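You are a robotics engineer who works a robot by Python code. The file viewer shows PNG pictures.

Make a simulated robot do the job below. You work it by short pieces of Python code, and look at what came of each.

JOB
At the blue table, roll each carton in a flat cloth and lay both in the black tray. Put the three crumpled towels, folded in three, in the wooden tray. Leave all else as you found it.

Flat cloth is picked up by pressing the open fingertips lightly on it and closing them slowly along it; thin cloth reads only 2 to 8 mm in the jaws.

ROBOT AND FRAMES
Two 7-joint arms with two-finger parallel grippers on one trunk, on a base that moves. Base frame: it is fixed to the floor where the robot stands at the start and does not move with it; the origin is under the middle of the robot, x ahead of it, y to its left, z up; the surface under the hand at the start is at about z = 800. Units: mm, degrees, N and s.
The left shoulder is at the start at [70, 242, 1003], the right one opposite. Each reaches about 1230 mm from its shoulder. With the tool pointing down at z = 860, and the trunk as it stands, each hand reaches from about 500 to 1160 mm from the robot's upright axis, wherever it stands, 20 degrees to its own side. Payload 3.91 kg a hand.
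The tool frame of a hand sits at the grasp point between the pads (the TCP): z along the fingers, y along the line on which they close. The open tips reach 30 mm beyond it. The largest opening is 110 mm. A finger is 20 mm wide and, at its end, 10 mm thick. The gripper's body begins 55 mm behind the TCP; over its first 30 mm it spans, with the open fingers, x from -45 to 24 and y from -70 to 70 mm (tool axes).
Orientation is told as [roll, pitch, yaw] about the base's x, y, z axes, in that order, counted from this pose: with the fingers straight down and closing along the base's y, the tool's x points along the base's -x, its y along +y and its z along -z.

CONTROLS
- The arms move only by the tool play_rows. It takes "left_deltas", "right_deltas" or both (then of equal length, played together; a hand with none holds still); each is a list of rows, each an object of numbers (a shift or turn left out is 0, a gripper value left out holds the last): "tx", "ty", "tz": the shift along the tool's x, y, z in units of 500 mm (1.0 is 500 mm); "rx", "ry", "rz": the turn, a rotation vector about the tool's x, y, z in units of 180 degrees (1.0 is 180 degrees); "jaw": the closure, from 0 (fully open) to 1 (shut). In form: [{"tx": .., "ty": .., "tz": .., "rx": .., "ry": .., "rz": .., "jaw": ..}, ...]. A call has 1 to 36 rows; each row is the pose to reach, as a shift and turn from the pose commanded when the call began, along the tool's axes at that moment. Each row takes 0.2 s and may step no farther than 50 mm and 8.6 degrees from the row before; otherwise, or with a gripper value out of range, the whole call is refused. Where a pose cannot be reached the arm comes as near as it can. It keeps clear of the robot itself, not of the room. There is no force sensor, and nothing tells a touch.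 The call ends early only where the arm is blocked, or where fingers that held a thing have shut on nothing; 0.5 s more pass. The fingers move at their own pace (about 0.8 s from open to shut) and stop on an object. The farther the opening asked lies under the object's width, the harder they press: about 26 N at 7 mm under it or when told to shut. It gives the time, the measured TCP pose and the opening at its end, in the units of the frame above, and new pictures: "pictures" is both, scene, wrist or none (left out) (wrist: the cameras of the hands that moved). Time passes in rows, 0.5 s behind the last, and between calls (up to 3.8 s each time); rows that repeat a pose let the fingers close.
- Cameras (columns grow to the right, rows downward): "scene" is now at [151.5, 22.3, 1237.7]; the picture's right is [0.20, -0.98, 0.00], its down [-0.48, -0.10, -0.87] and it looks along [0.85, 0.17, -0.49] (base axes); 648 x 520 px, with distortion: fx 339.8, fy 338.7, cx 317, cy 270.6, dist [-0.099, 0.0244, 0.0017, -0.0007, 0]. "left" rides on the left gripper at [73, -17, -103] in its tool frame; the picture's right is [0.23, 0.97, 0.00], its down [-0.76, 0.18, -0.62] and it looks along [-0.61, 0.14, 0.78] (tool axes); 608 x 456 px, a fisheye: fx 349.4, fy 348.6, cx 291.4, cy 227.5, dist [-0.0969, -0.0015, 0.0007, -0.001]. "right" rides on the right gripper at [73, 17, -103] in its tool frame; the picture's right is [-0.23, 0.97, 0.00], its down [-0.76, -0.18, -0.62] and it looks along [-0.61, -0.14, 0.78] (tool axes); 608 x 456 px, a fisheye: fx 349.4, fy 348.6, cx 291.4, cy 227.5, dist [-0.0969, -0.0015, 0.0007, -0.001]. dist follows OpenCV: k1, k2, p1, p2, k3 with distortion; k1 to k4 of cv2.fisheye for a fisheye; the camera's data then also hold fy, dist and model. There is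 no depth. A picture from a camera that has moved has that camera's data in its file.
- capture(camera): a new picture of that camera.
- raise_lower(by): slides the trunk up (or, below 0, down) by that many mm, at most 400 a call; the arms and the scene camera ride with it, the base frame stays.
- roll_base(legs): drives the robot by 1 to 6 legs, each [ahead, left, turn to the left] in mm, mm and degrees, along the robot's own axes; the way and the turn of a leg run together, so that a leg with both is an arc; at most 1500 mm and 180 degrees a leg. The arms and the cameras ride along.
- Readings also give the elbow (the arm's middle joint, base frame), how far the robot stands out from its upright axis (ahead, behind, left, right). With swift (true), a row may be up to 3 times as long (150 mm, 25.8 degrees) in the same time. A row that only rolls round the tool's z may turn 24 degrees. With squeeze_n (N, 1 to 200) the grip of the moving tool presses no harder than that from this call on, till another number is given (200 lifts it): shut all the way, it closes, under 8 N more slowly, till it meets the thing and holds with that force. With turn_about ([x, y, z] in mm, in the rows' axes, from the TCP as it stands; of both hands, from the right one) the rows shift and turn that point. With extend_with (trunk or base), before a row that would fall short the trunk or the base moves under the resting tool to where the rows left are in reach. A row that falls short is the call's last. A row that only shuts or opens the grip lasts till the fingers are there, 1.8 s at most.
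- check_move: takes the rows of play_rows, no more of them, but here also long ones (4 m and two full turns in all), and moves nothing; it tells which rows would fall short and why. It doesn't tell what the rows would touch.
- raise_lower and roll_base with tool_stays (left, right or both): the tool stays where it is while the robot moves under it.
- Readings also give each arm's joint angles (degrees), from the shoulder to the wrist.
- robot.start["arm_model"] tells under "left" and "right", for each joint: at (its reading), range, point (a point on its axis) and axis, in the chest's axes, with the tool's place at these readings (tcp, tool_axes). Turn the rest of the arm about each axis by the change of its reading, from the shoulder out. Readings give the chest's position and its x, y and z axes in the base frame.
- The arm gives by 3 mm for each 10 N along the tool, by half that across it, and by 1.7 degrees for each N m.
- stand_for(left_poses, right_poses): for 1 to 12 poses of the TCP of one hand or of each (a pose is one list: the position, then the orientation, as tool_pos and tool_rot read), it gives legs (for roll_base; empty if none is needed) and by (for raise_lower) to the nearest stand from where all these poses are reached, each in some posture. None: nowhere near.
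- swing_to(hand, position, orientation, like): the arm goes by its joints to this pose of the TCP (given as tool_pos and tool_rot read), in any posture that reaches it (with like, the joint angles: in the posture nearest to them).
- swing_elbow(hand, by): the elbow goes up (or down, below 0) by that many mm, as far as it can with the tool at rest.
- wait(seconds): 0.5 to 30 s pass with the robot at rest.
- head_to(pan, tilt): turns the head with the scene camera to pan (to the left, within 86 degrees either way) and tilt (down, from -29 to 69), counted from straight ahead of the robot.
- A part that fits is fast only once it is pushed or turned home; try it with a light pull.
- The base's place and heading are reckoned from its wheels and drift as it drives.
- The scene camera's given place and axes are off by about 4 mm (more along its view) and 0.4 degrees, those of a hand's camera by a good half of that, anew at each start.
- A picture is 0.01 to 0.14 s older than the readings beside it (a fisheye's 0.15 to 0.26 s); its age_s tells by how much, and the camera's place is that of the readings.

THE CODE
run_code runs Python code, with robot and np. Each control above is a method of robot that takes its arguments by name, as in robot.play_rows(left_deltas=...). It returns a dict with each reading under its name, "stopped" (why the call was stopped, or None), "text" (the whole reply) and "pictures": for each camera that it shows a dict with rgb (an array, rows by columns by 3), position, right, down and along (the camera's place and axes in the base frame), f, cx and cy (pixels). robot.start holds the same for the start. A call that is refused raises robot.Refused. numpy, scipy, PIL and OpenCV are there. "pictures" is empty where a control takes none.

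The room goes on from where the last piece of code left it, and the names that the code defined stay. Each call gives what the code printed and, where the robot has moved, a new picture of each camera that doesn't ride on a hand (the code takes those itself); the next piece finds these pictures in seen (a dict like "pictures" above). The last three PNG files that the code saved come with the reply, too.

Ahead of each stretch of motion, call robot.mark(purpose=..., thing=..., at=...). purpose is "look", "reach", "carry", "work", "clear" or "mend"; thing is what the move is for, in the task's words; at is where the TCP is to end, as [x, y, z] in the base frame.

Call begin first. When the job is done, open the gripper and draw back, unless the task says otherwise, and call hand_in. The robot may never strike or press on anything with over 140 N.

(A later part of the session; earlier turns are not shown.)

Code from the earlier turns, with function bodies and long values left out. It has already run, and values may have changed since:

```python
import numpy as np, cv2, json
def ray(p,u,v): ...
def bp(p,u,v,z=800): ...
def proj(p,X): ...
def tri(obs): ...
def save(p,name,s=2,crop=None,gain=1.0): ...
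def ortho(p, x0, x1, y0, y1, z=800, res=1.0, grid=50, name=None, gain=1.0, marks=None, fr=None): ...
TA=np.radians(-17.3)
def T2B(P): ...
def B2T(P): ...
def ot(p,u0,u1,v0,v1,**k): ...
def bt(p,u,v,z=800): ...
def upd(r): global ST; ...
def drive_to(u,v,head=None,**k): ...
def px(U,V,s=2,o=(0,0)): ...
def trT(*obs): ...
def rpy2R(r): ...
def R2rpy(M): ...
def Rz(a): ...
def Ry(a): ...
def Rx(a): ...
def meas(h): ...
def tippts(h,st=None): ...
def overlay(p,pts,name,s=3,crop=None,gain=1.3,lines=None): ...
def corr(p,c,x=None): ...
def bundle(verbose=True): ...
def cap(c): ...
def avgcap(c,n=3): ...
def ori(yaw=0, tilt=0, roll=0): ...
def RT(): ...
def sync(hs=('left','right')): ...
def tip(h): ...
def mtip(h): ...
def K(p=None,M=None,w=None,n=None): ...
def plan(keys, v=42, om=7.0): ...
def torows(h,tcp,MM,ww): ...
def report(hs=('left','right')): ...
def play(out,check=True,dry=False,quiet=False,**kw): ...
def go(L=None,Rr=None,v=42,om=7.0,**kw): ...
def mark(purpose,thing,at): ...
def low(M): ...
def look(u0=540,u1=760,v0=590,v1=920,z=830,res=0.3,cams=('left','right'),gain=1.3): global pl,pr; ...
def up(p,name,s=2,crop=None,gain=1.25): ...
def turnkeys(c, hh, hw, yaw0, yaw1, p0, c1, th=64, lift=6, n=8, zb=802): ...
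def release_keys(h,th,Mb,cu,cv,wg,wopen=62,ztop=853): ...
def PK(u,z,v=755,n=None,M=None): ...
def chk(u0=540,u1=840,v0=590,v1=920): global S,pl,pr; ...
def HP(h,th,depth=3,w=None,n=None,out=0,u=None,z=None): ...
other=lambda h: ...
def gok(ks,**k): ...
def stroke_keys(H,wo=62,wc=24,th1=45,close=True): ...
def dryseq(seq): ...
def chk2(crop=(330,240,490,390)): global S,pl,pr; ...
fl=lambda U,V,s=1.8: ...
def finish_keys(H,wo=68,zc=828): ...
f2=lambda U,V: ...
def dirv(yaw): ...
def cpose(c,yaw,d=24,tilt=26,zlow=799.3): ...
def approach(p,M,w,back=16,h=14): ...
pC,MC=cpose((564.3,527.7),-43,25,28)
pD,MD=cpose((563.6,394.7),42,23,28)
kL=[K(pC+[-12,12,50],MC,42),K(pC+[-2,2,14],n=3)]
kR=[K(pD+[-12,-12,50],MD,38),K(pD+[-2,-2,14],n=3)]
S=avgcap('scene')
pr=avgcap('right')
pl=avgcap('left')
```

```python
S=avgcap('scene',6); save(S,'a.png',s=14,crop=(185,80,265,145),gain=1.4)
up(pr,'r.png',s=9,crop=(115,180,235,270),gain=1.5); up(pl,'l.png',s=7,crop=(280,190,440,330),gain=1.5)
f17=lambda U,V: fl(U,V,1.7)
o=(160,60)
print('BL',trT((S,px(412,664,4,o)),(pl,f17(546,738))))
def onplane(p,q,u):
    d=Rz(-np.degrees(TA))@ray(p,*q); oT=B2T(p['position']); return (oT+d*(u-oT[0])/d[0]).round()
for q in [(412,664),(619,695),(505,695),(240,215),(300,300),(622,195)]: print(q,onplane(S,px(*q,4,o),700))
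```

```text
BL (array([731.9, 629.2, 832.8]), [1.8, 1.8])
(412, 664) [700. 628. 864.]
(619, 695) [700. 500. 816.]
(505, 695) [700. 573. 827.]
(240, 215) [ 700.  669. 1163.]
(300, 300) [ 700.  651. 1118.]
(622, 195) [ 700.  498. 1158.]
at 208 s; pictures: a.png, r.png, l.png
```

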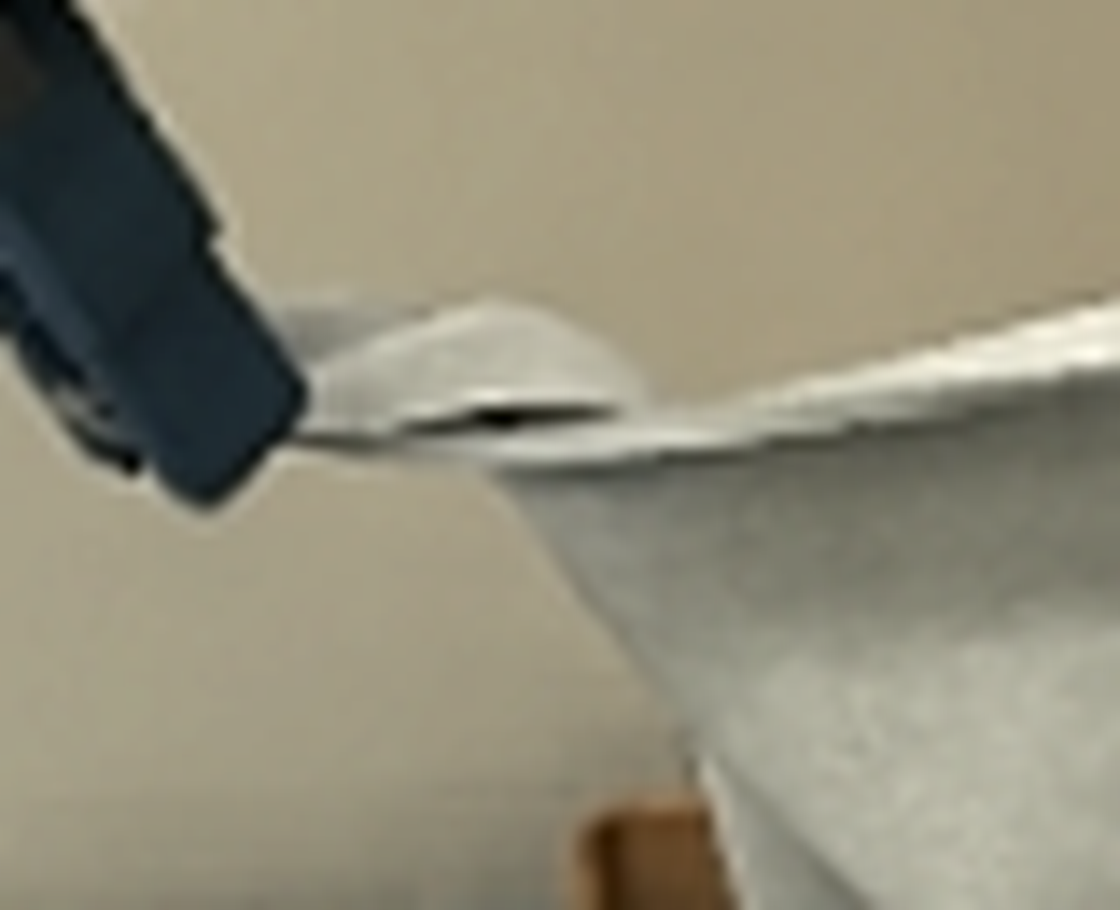

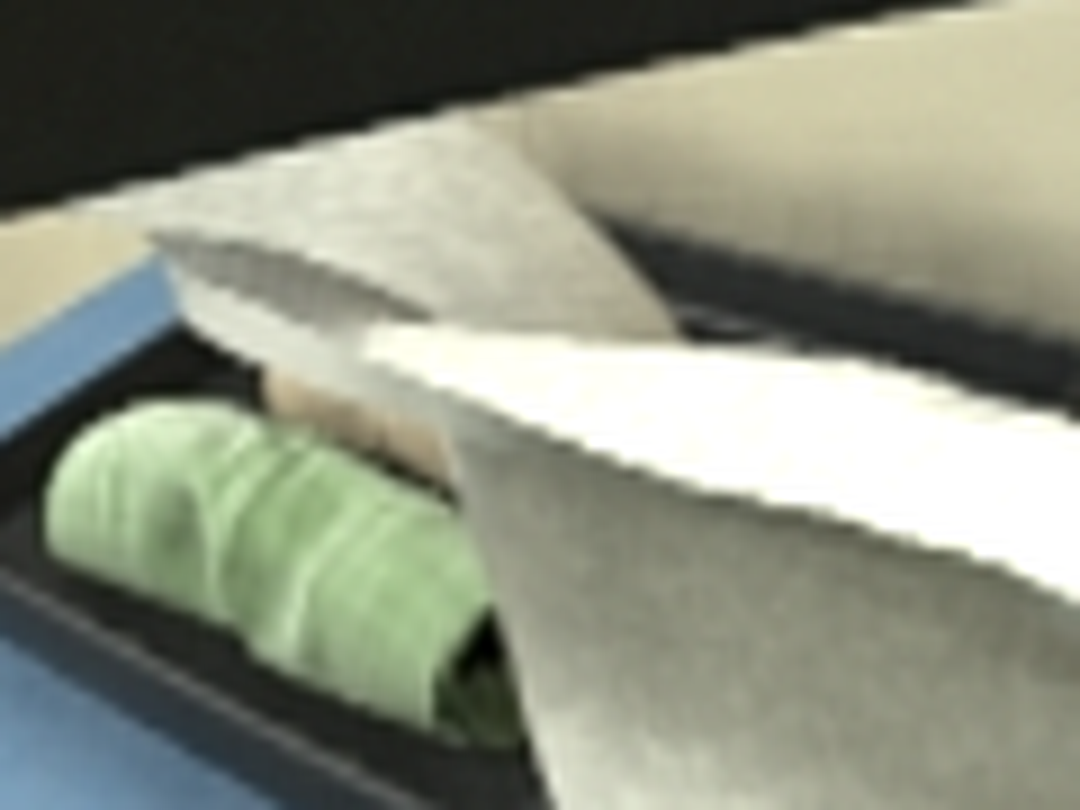

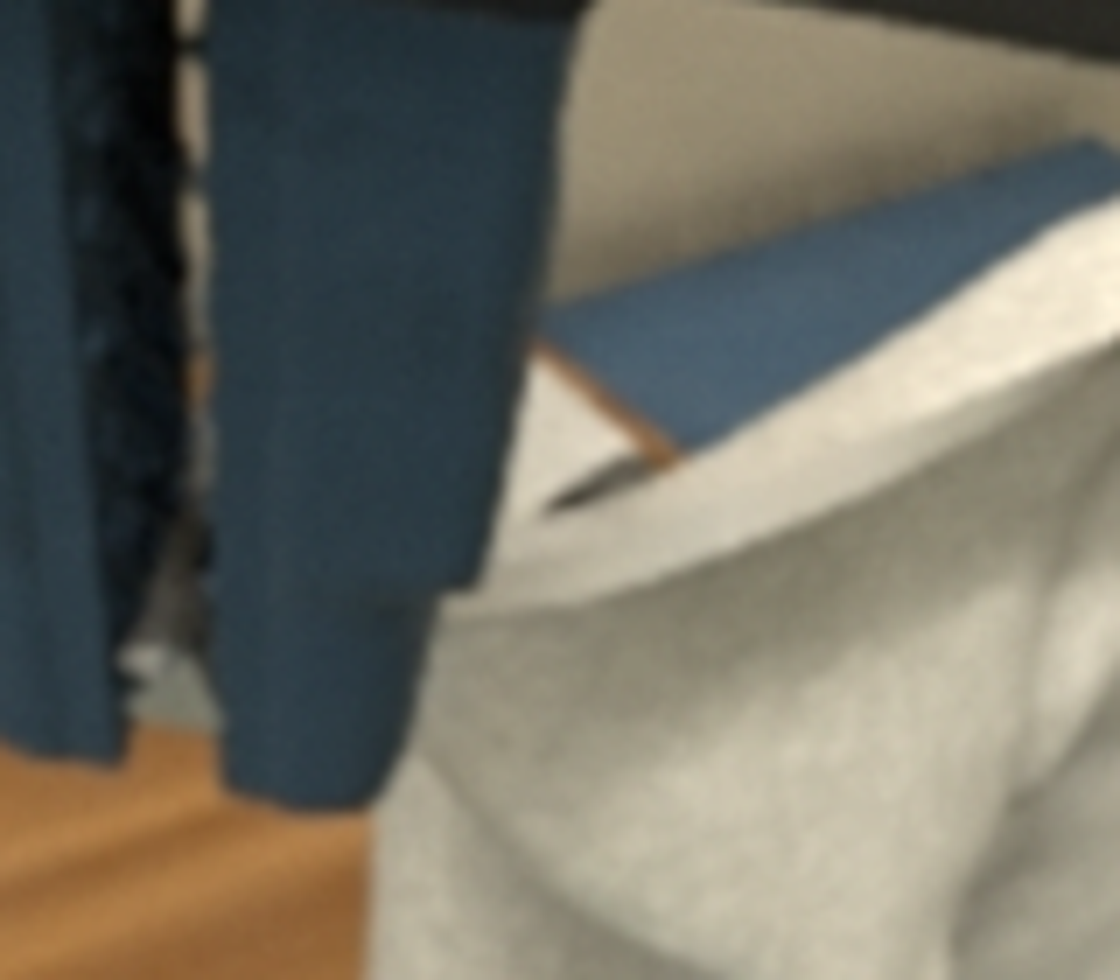

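```python
go(L=[K([690,716,1195],ori(-12,12))],Rr=[K([690,486,1195],ori(20,12))])
S=avgcap('scene'); save(S,'a.png',s=4,crop=(160,40,440,300),gain=1.15)
pr=avgcap('right'); up(pr,'r.png',s=1.7,gain=1.15); pl=avgcap('left'); up(pl,'l.png',s=1.7,gain=1.15)
```

```text
rows 5 clock 209.9
left tip [ 688.7  712.3 1195.1] err [-1.3 -3.7  0.1] rot err 1.3 w 4.8 q [ 126   40 -118  116  103  -68   57] elbow [ 402. 1160. 1522.]
right tip [ 687.6  491.5 1194.2] err [-2.4  5.5 -0.8] rot err 1.0 w 5.5 q [ 98  43 -85 116  90 -89  53] elbow [ 457.    8. 1346.]
at 211 s; pictures: scene, a.png, r.png, l.png
```

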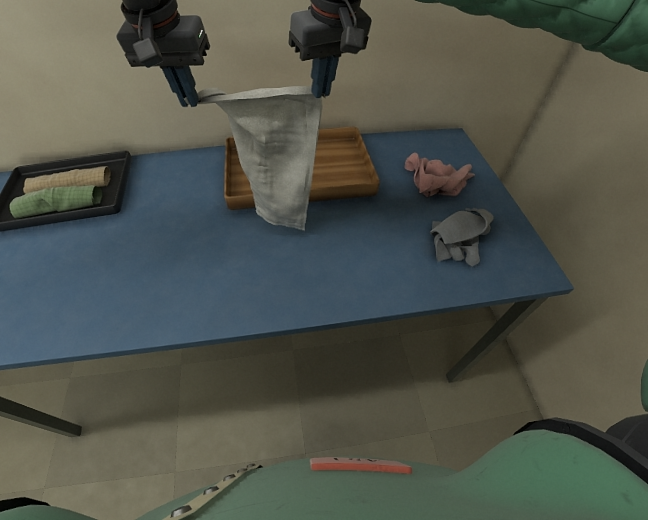

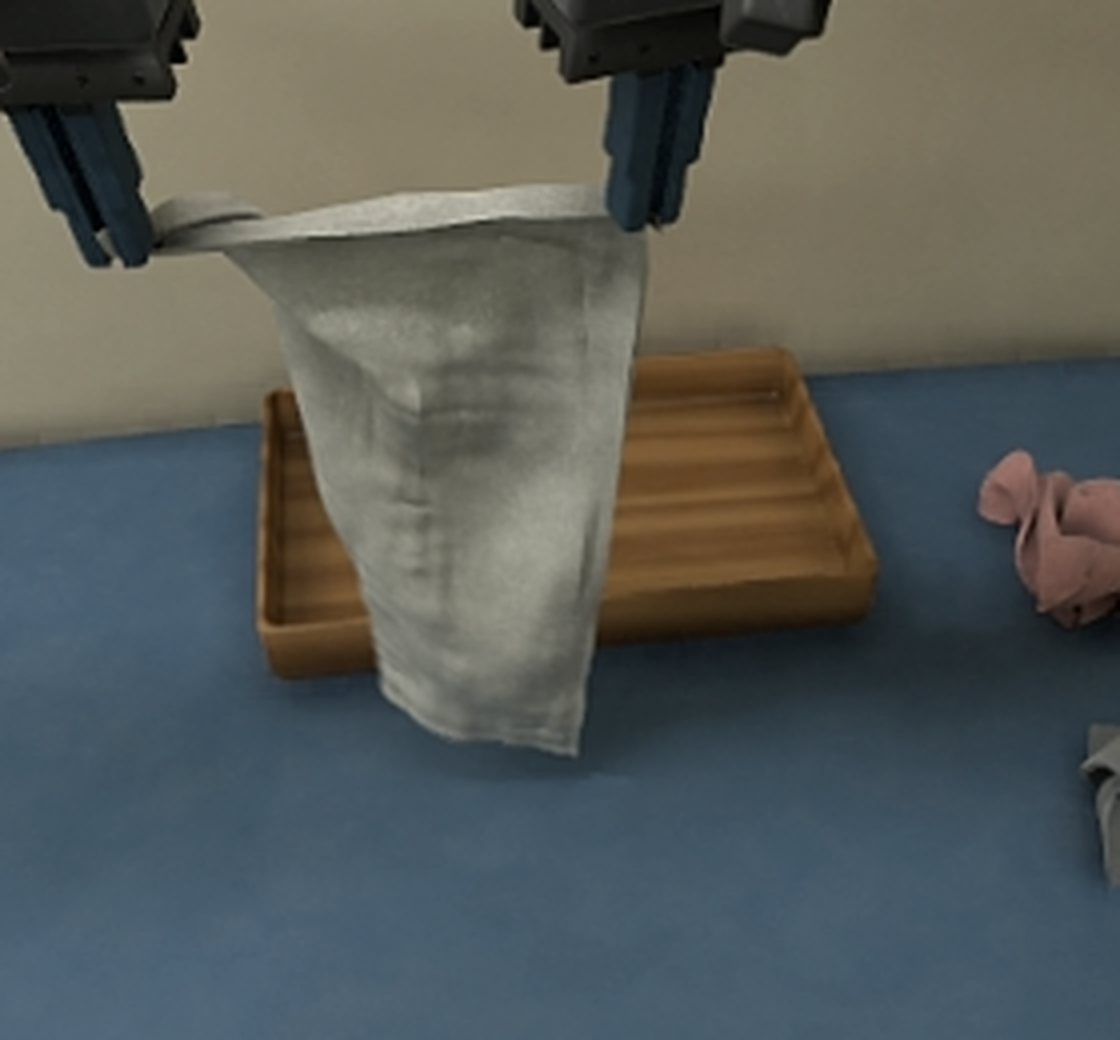

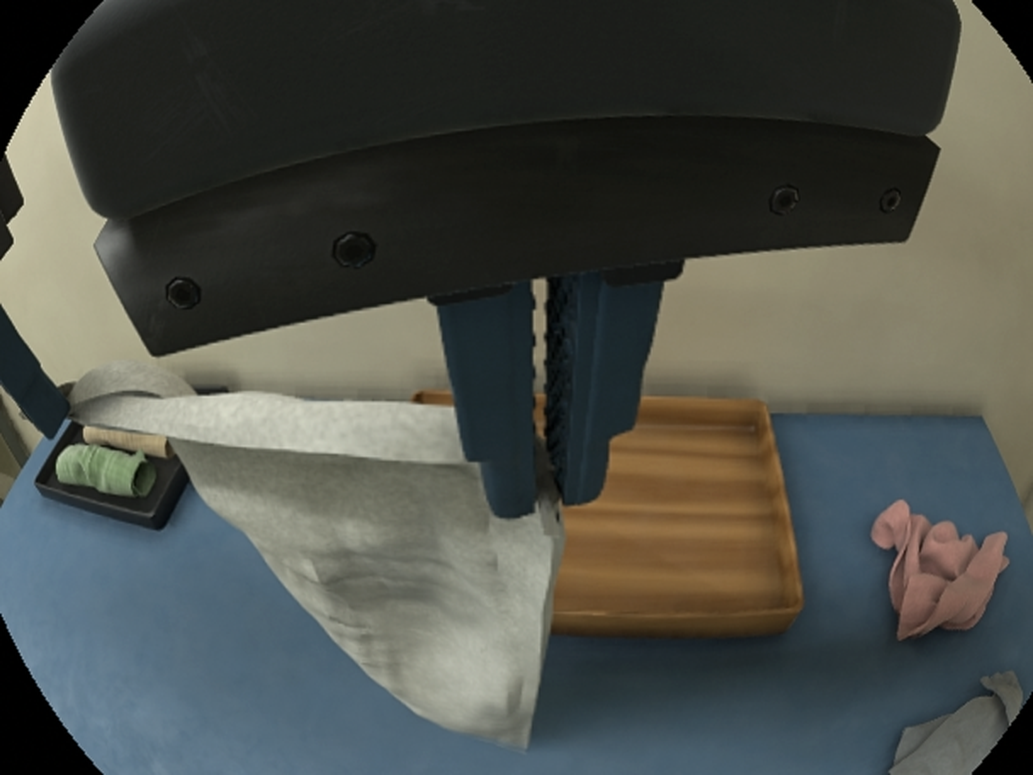

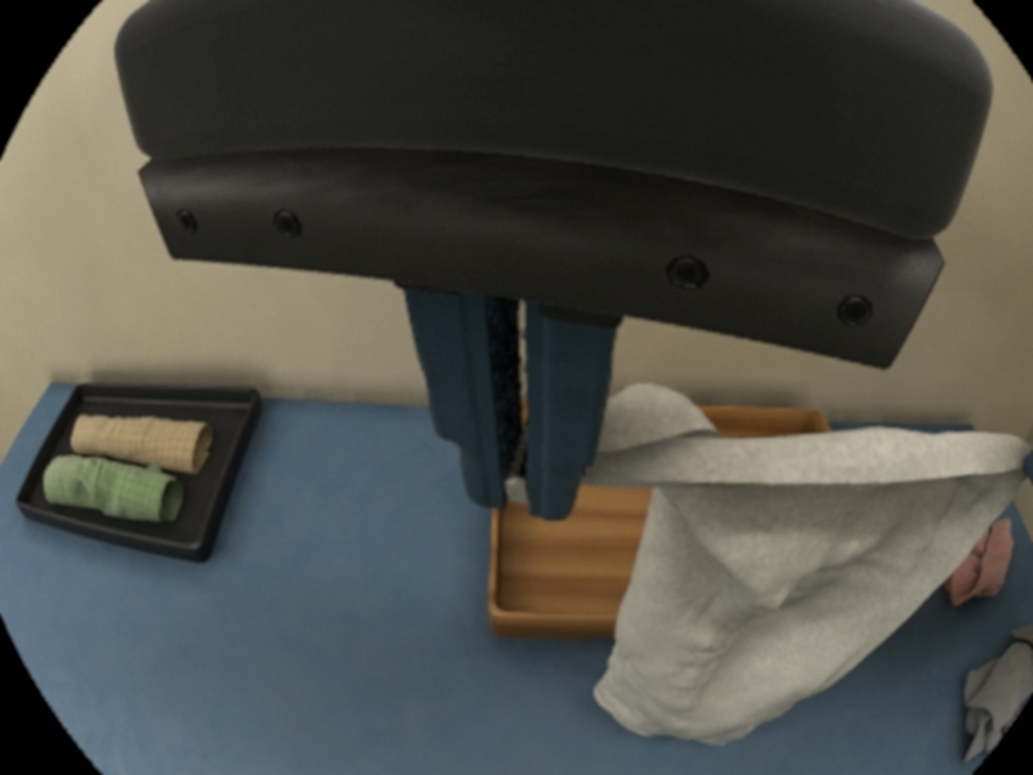

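```python
go(L=[K([690,704,1195],ori(-40,12)),K([692,701,1195],ori(-90,12)),K([692,703,1195],ori(-140,12))],Rr=[K([690,497,1195],ori(30,12)),K(None,ori(38,12)),K()],om=8.4)
S=avgcap('scene'); save(S,'a.png',s=4,crop=(160,40,440,300),gain=1.15)
pr=avgcap('right'); up(pr,'r.png',s=1.7,gain=1.15); pl=avgcap('left'); up(pl,'l.png',s=1.7,gain=1.15)
```

```text
rows 16 clock 214.6
left tip [ 691.7  703.5 1194.7] err [-0.3  0.5 -0.3] rot err 0.2 w 4.5 q [ 111   41 -102  105  117  -85  -78] elbow [ 450. 1160. 1428.]
right tip [ 687.8  497.6 1193.7] err [-2.2  0.6 -1.3] rot err 0.4 w 3.8 q [ 98  43 -84 115  92 -88  35] elbow [ 458.    7. 1342.]
at 216 s; pictures: scene, a.png, r.png, l.png
```

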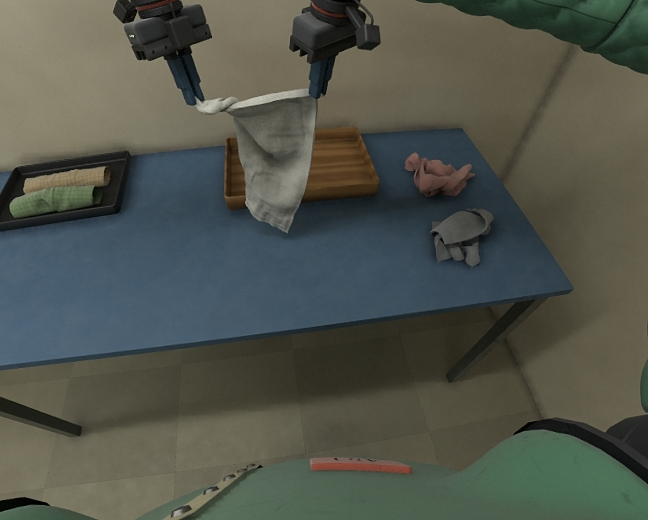

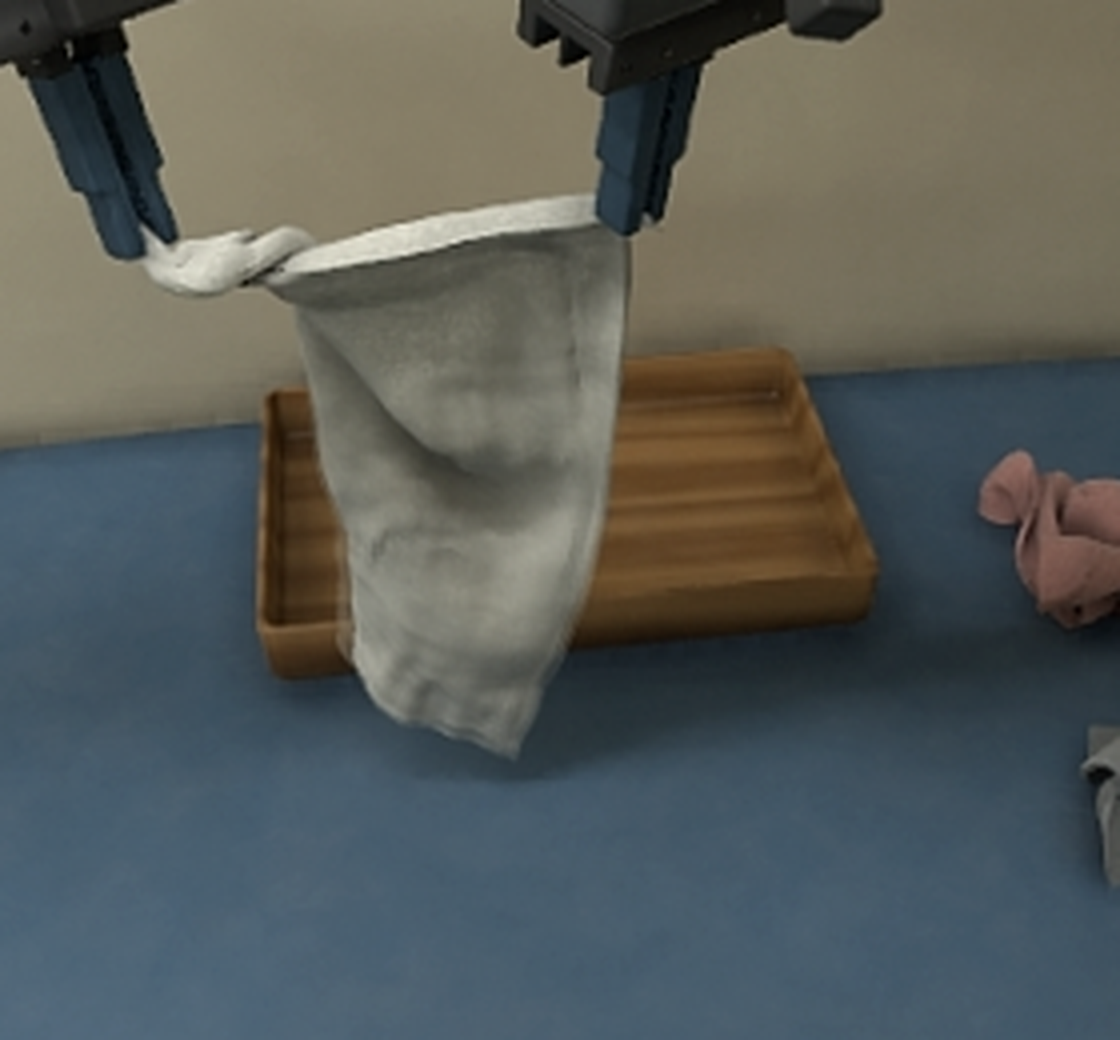

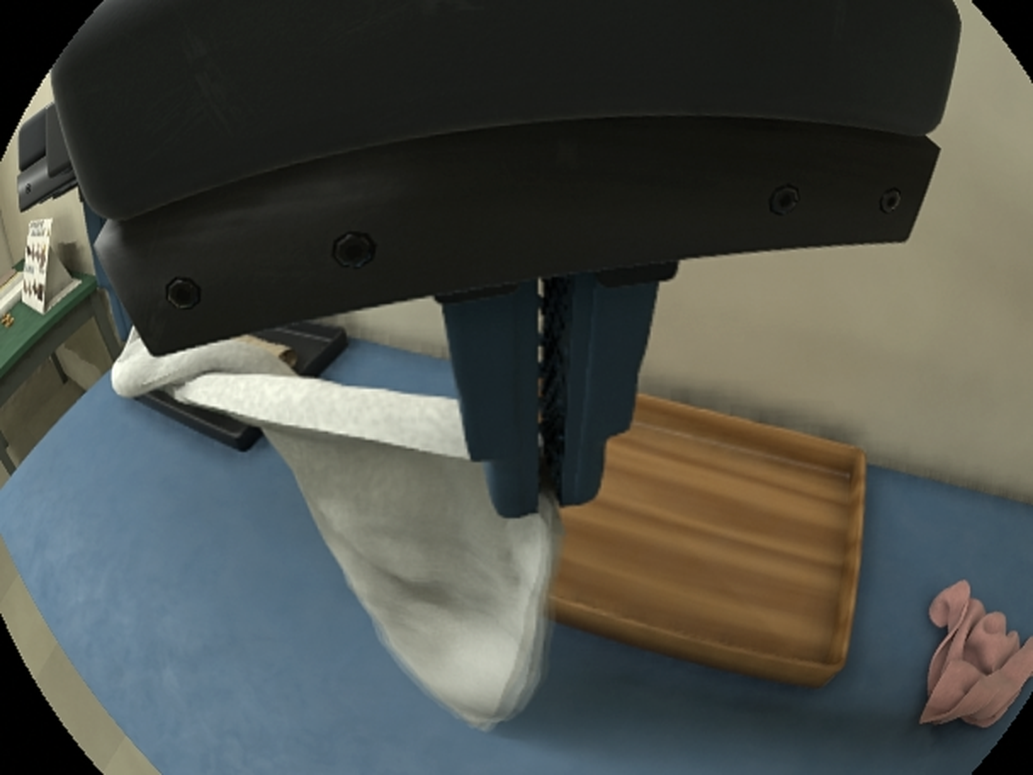

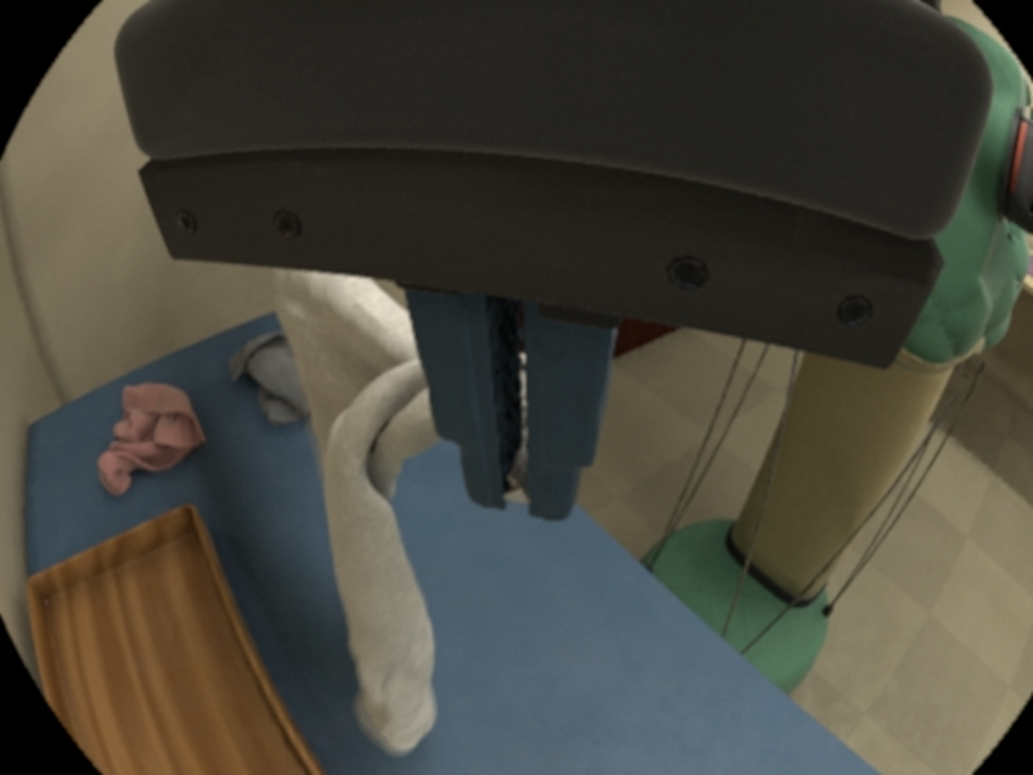

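```python
mark('mend','twisted corner of the white towel',[690,690,985])
go(L=[K([690,640,1090],ori(-105,28)),K([690,590,1030],ori(-92,42)),K(w=60,n=3),K([690,690,990],ori(-90,66),60)],Rr=[K([690,505,1205]),K(),K(),K()],om=8.4)
upd(robot.wait(seconds=1))
S=avgcap('scene',2); save(S,'a.png',s=4,crop=(180,40,420,290),gain=1.3)
pr=cap('right'); up(pr,'r.png',s=1.7,gain=1.15); pl=avgcap('left',2); up(pl,'l.png',s=2,gain=1.3)
```

```text
rows 15 clock 221.2
left tip [687.8 691.2 989.6] err [-2.2  1.2 -0.4] rot err 0.2 w 60.5 q [ 70  56 -87 109 138 -38 -74] elbow [ 354. 1264. 1172.]
right tip [ 687.5  506.9 1204.8] err [-2.5  1.9 -0.2] rot err 0.2 w 3.6 q [ 98  42 -84 114  93 -88  35] elbow [ 462.   15. 1348.]
at 223 s; pictures: scene, a.png, r.png, l.png
```

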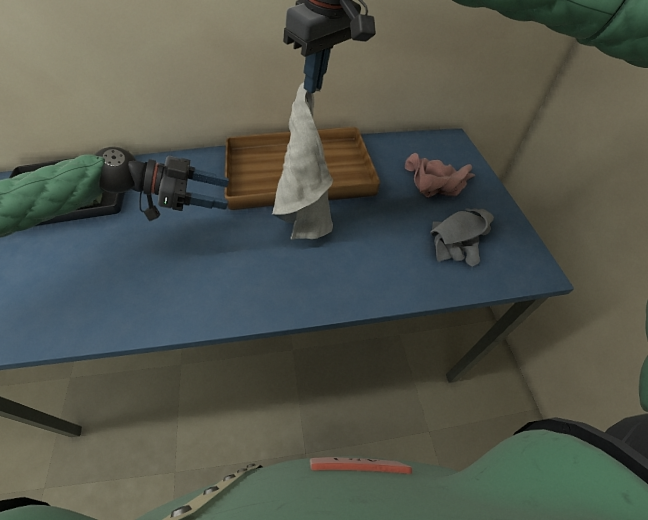

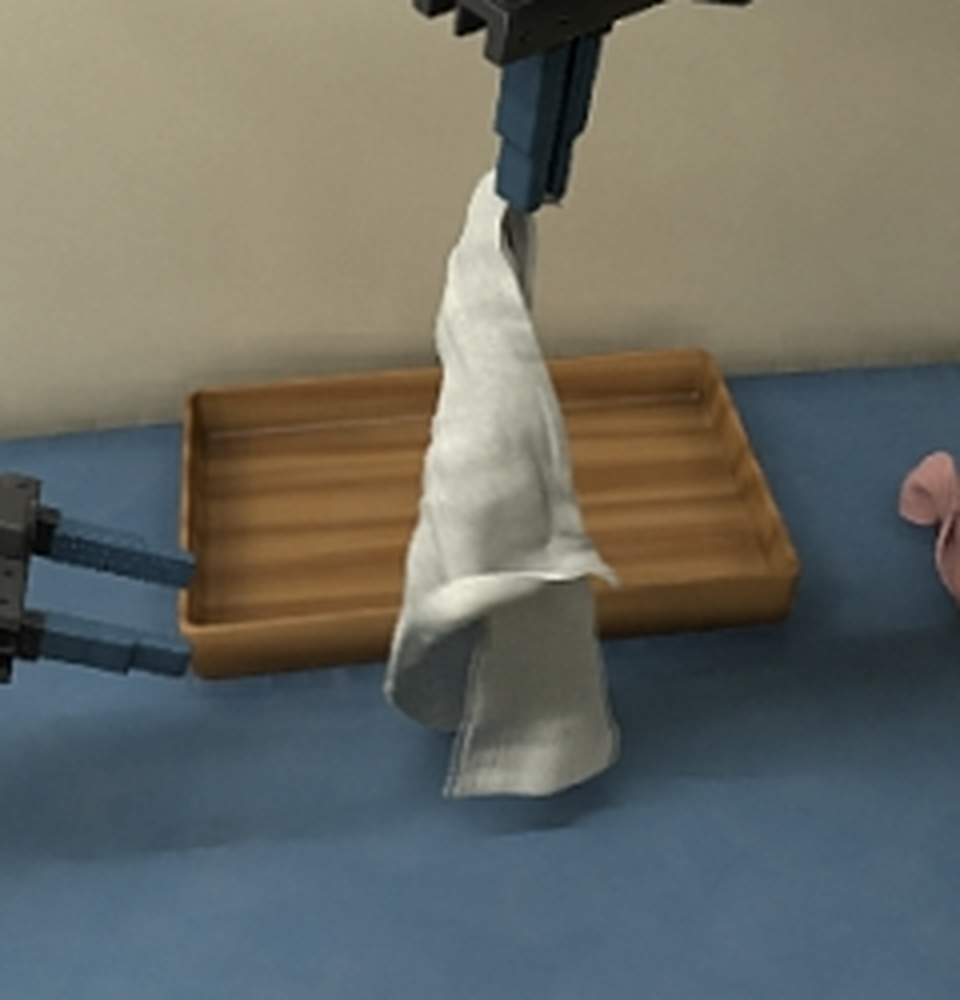

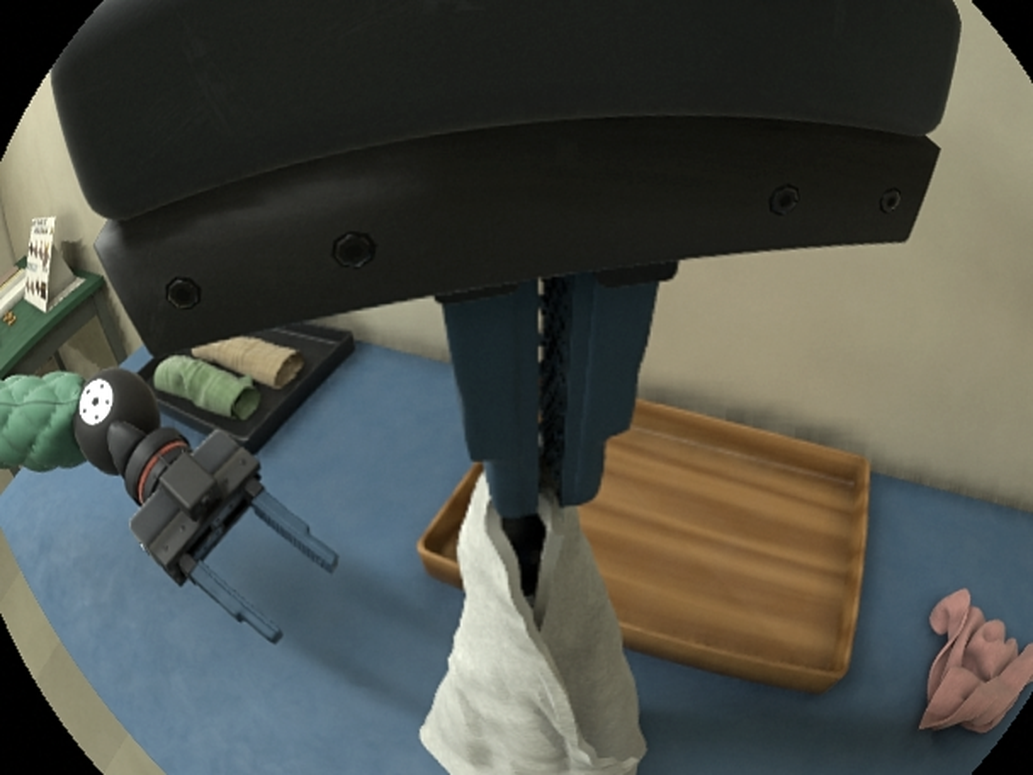

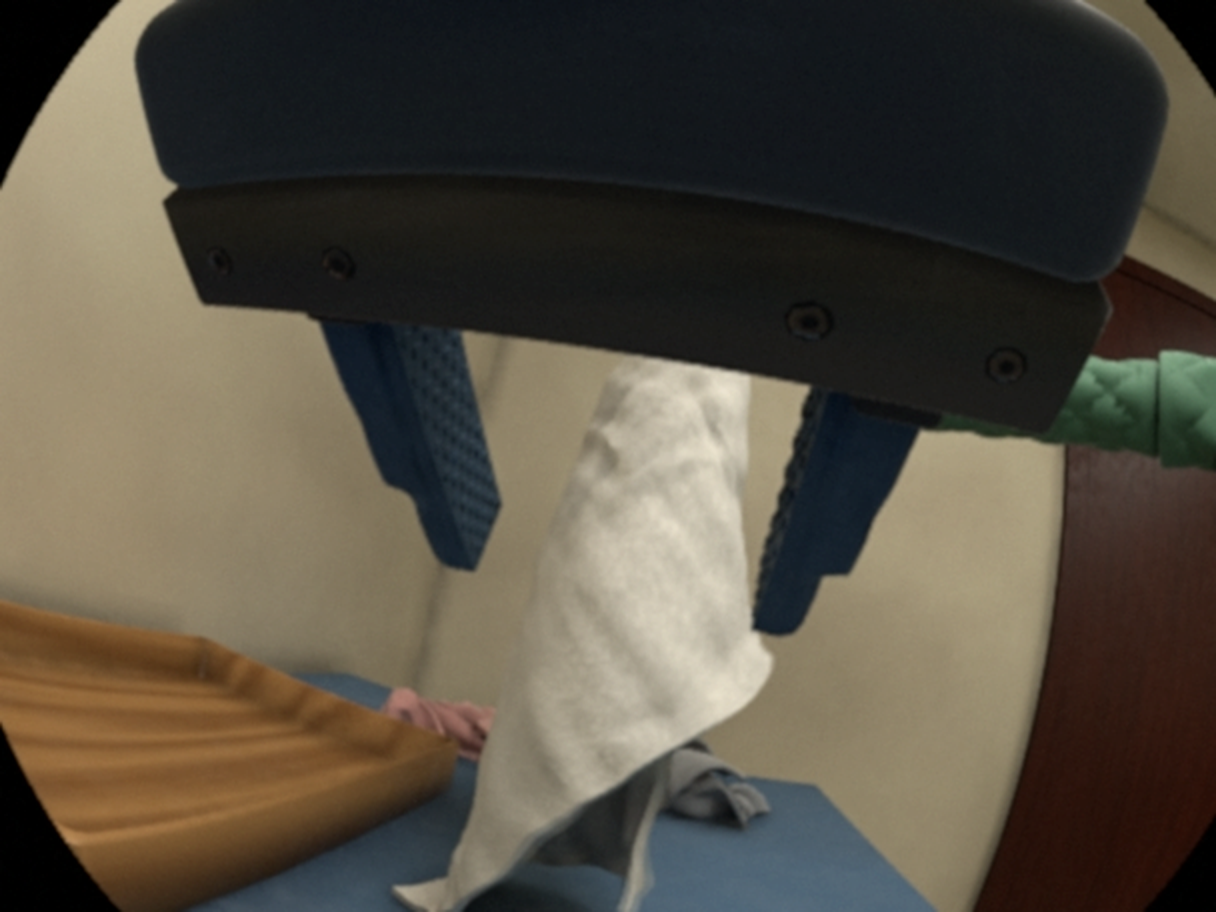

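```python
mark('reach','freed corner of the white towel',[620,640,990])
go(Rr=[K([715,520,1205],ori(-78,10))],L=[K([600,660,990],ori(-48,76),60)],om=7)
upd(robot.wait(seconds=1))
S=avgcap('scene',2); save(S,'a.png',s=4,crop=(180,40,420,290),gain=1.3)
pr=cap('right'); up(pr,'r.png',s=1.7,gain=1.15); pl=avgcap('left',2); up(pl,'l.png',s=2,gain=1.3)
```

```text
rows 17 clock 228.2
left tip [598.1 660.9 989.6] err [-1.9  0.9 -0.4] rot err 0.3 w 60.5 q [  96   54 -131  135  142   39  -63] elbow [ 387. 1253. 1290.]
right tip [ 712.5  520.3 1204.9] err [-2.5  0.3 -0.1] rot err 0.5 w 3.5 q [ 104   32  -92  104   97 -101  150] elbow [ 505.   93. 1399.]
at 230 s; pictures: scene, a.png, r.png, l.png
```

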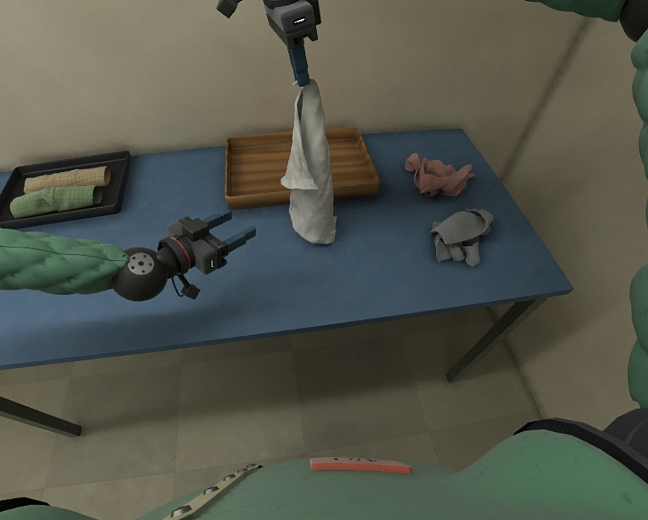

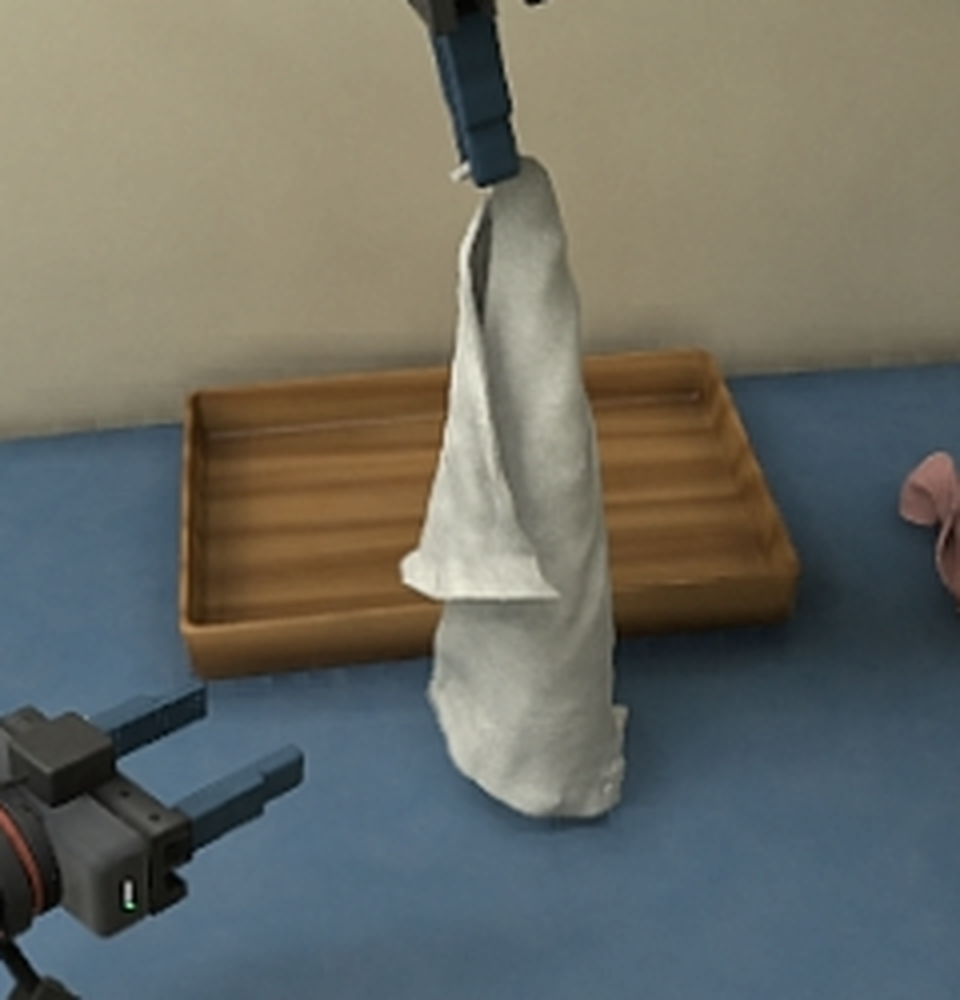

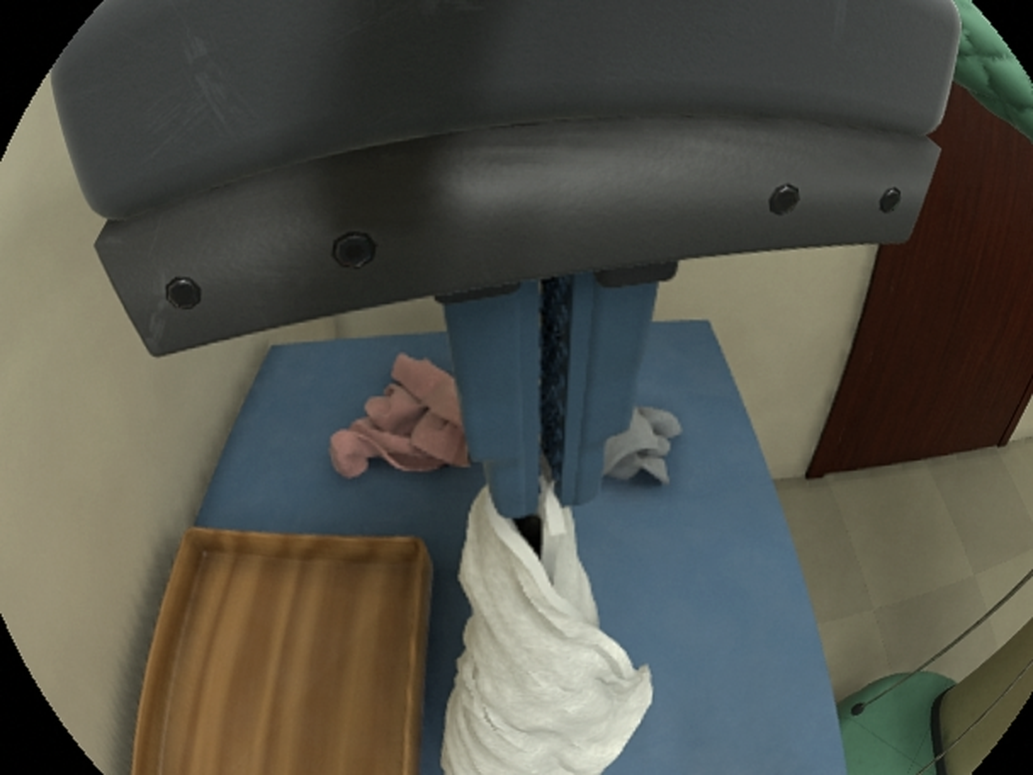

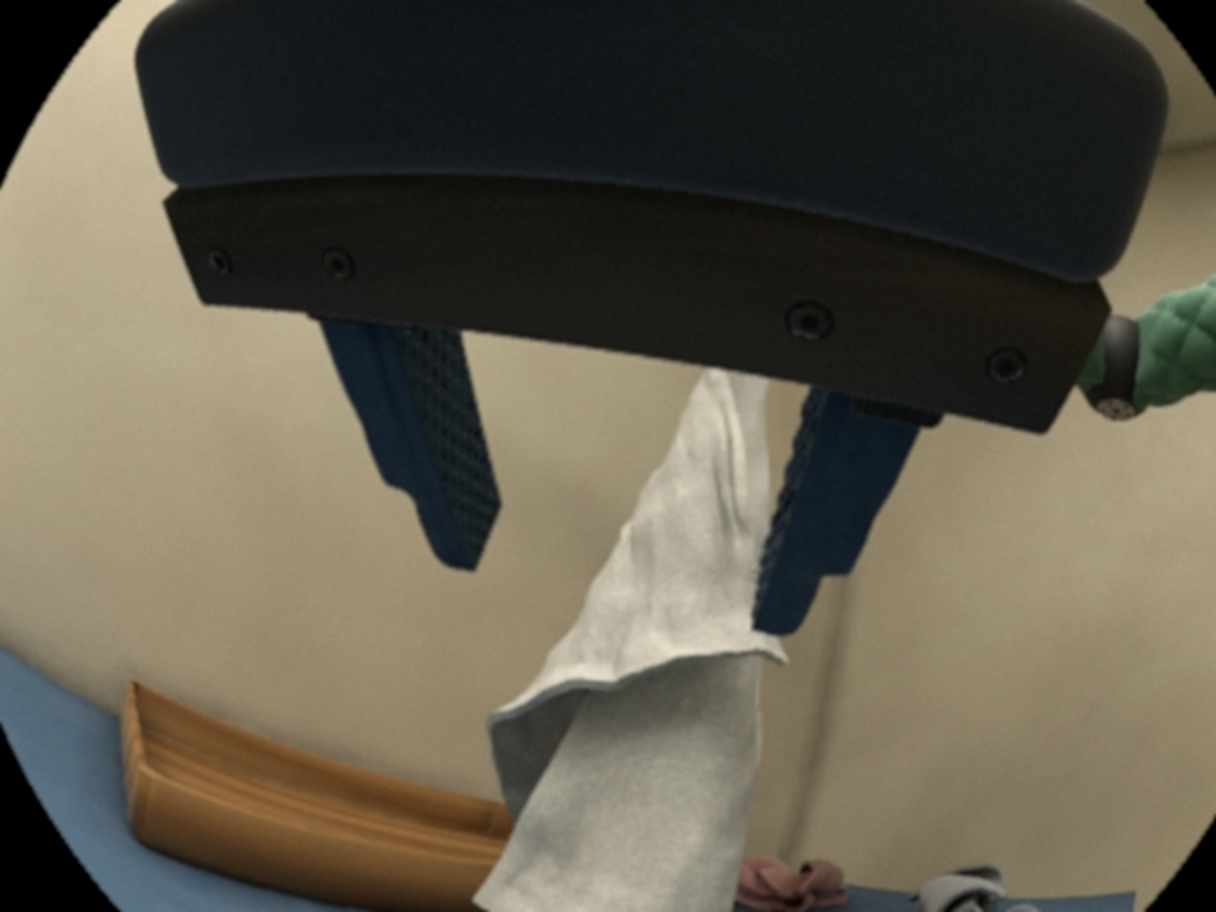

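```python
S=cap('scene'); pl=cap('left'); pr=cap('right')
o=(180,40)
print('C',trT((S,px(557,598,4,o)),(pl,f2(787,663)),(pr,f17(650,668))))
print('side kink',trT((S,px(402,572,4,o)),(pl,f2(490,718))))
print('side mid',trT((S,px(440,598,4,o)),(pl,f2(600,685))))
print('A',trT((S,px(430,690,4,o)),(pl,f2(475,900))))
save(S,'a.png',s=10,crop=(270,130,350,220),gain=1.3); up(pl,'l.png',s=5,crop=(220,260,430,456),gain=1.3); up(pr,'r.png',s=6,crop=(240,270,410,456),gain=1.1)
```

```text
C (array([ 658.8,  498. , 1002.4]), [1.6, 1.4, 0.4])
side kink (array([757.2, 576.6, 948.2]), [1.8, 1.8])
side mid (array([704.5, 559.3, 973.4]), [4.6, 4.6])
A (array([751.6, 565.3, 852.8]), [0.6, 0.6])
at 230 s; pictures: a.png, l.png, r.png
```

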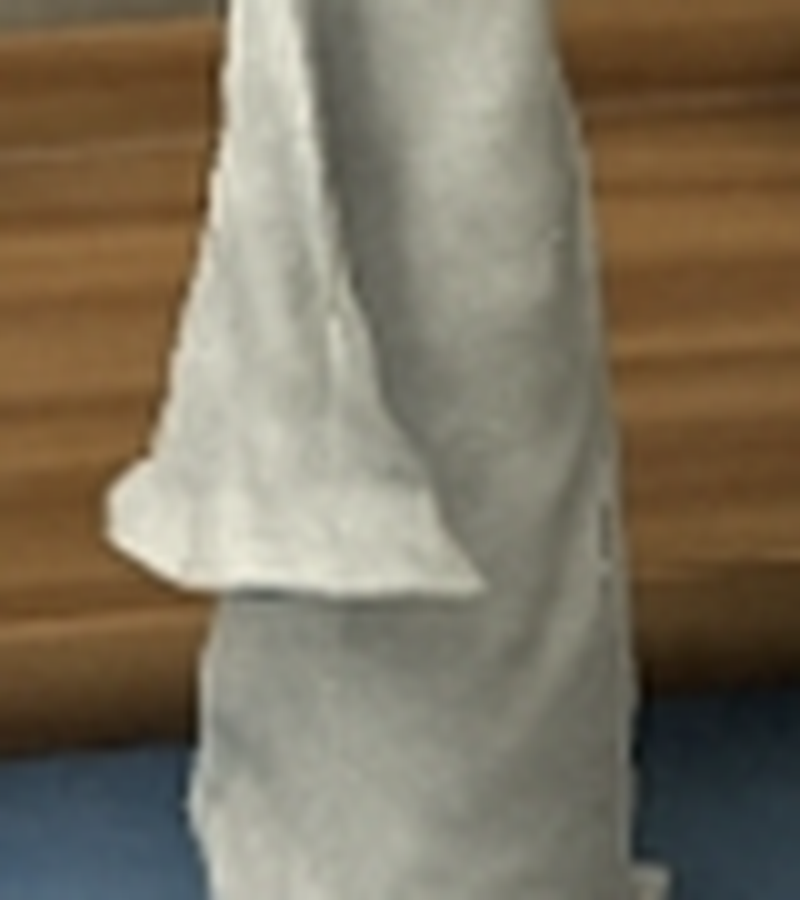

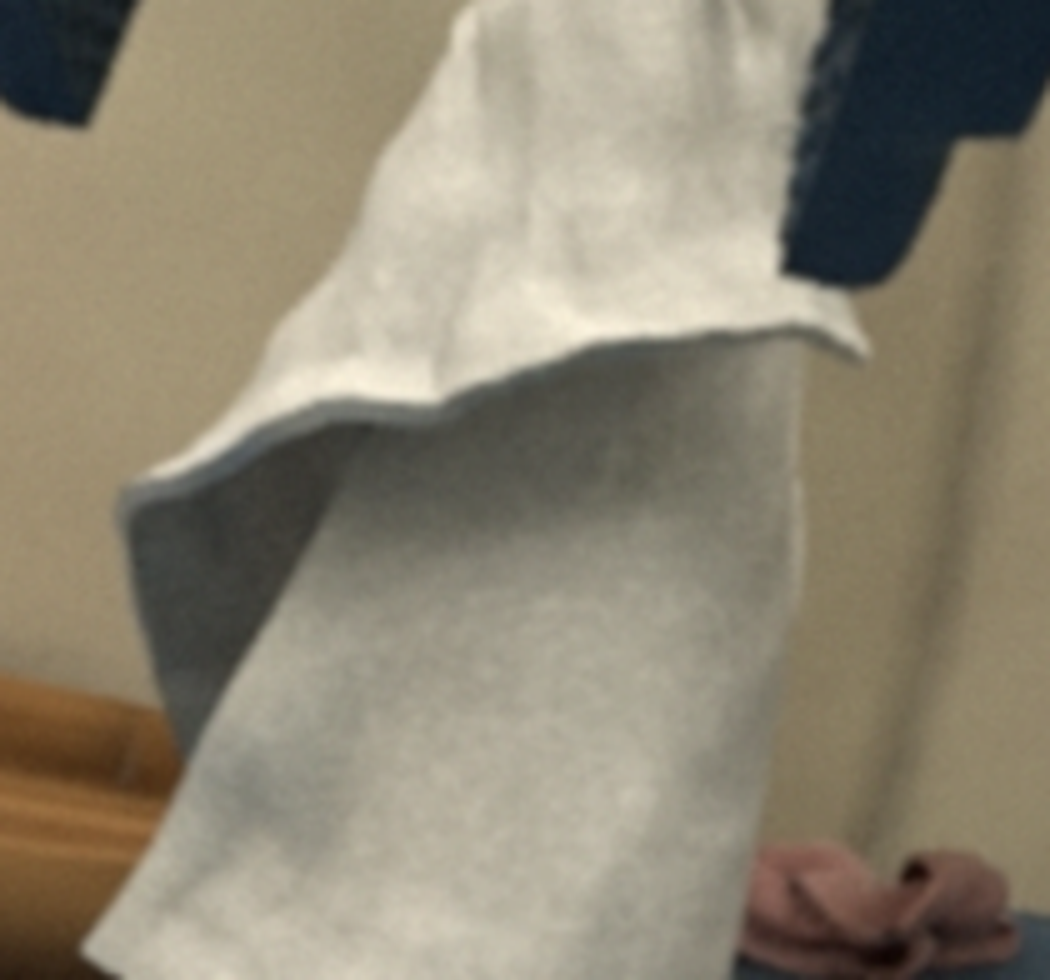

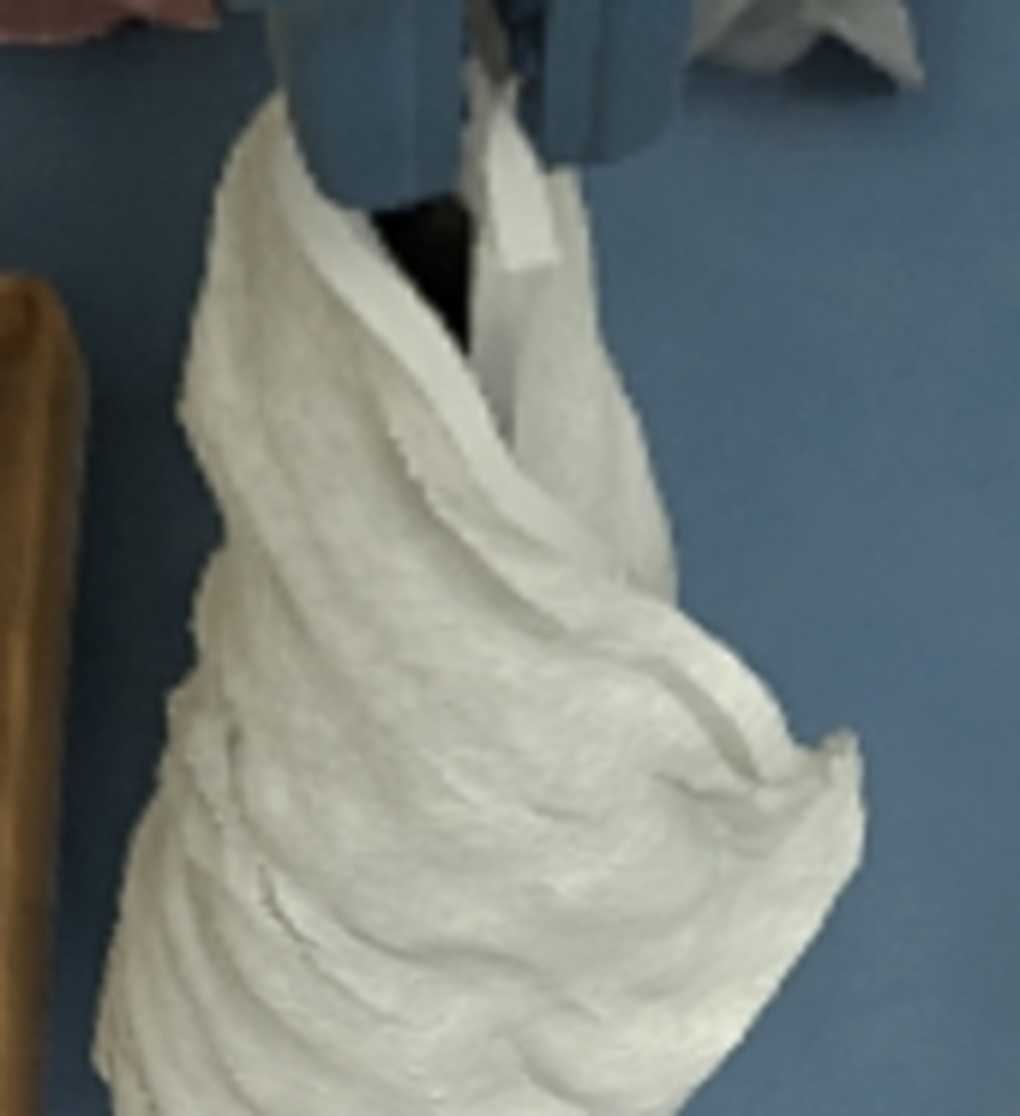

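```python
for yw in (25,15,5):
    Mg=ori(yw,70); pg=np.array([675,518,1004.]); pre=pg-Mg[:,2]*55
    print(yw); go(L=[K([585,585,1012],ori(-18,73),60),K(pre,Mg,60),K(pg,n=3)],dry=True)
```

```text
25
CHECK: 15 left hand would fall short: row 4, 5, 6, 7, 8, 9, 10, 11, 12, 13, 14, 15 (row 4: joint 5 at its end (1 is at the shoulder); short by 11.0 mm and 4.0 degrees; another posture of the arm reaches the last pose; with extend_with the robot looks for a place from which the rows are in reach)
15
CHECK: 13 left hand would fall short: row 4, 5, 6, 7, 8, 9, 10, 11, 12, 13 (row 4: joint 5 at its end (1 is at the shoulder); short by 12.0 mm and 3.0 degrees; another posture of the arm reaches the last pose; with extend_with the robot looks for a place from which the rows are in reach)
5
CHECK: 12 left hand would fall short: row 4, 5, 6, 7, 8, 9, 10, 11, 12 (row 4: joint 5 at its end (1 is at the shoulder); short by 11.0 mm and 3.0 degrees; another posture of the arm reaches the last pose; with extend_with the robot looks for a place from which the rows are in reach)
at 230 s; pictures: scene
```

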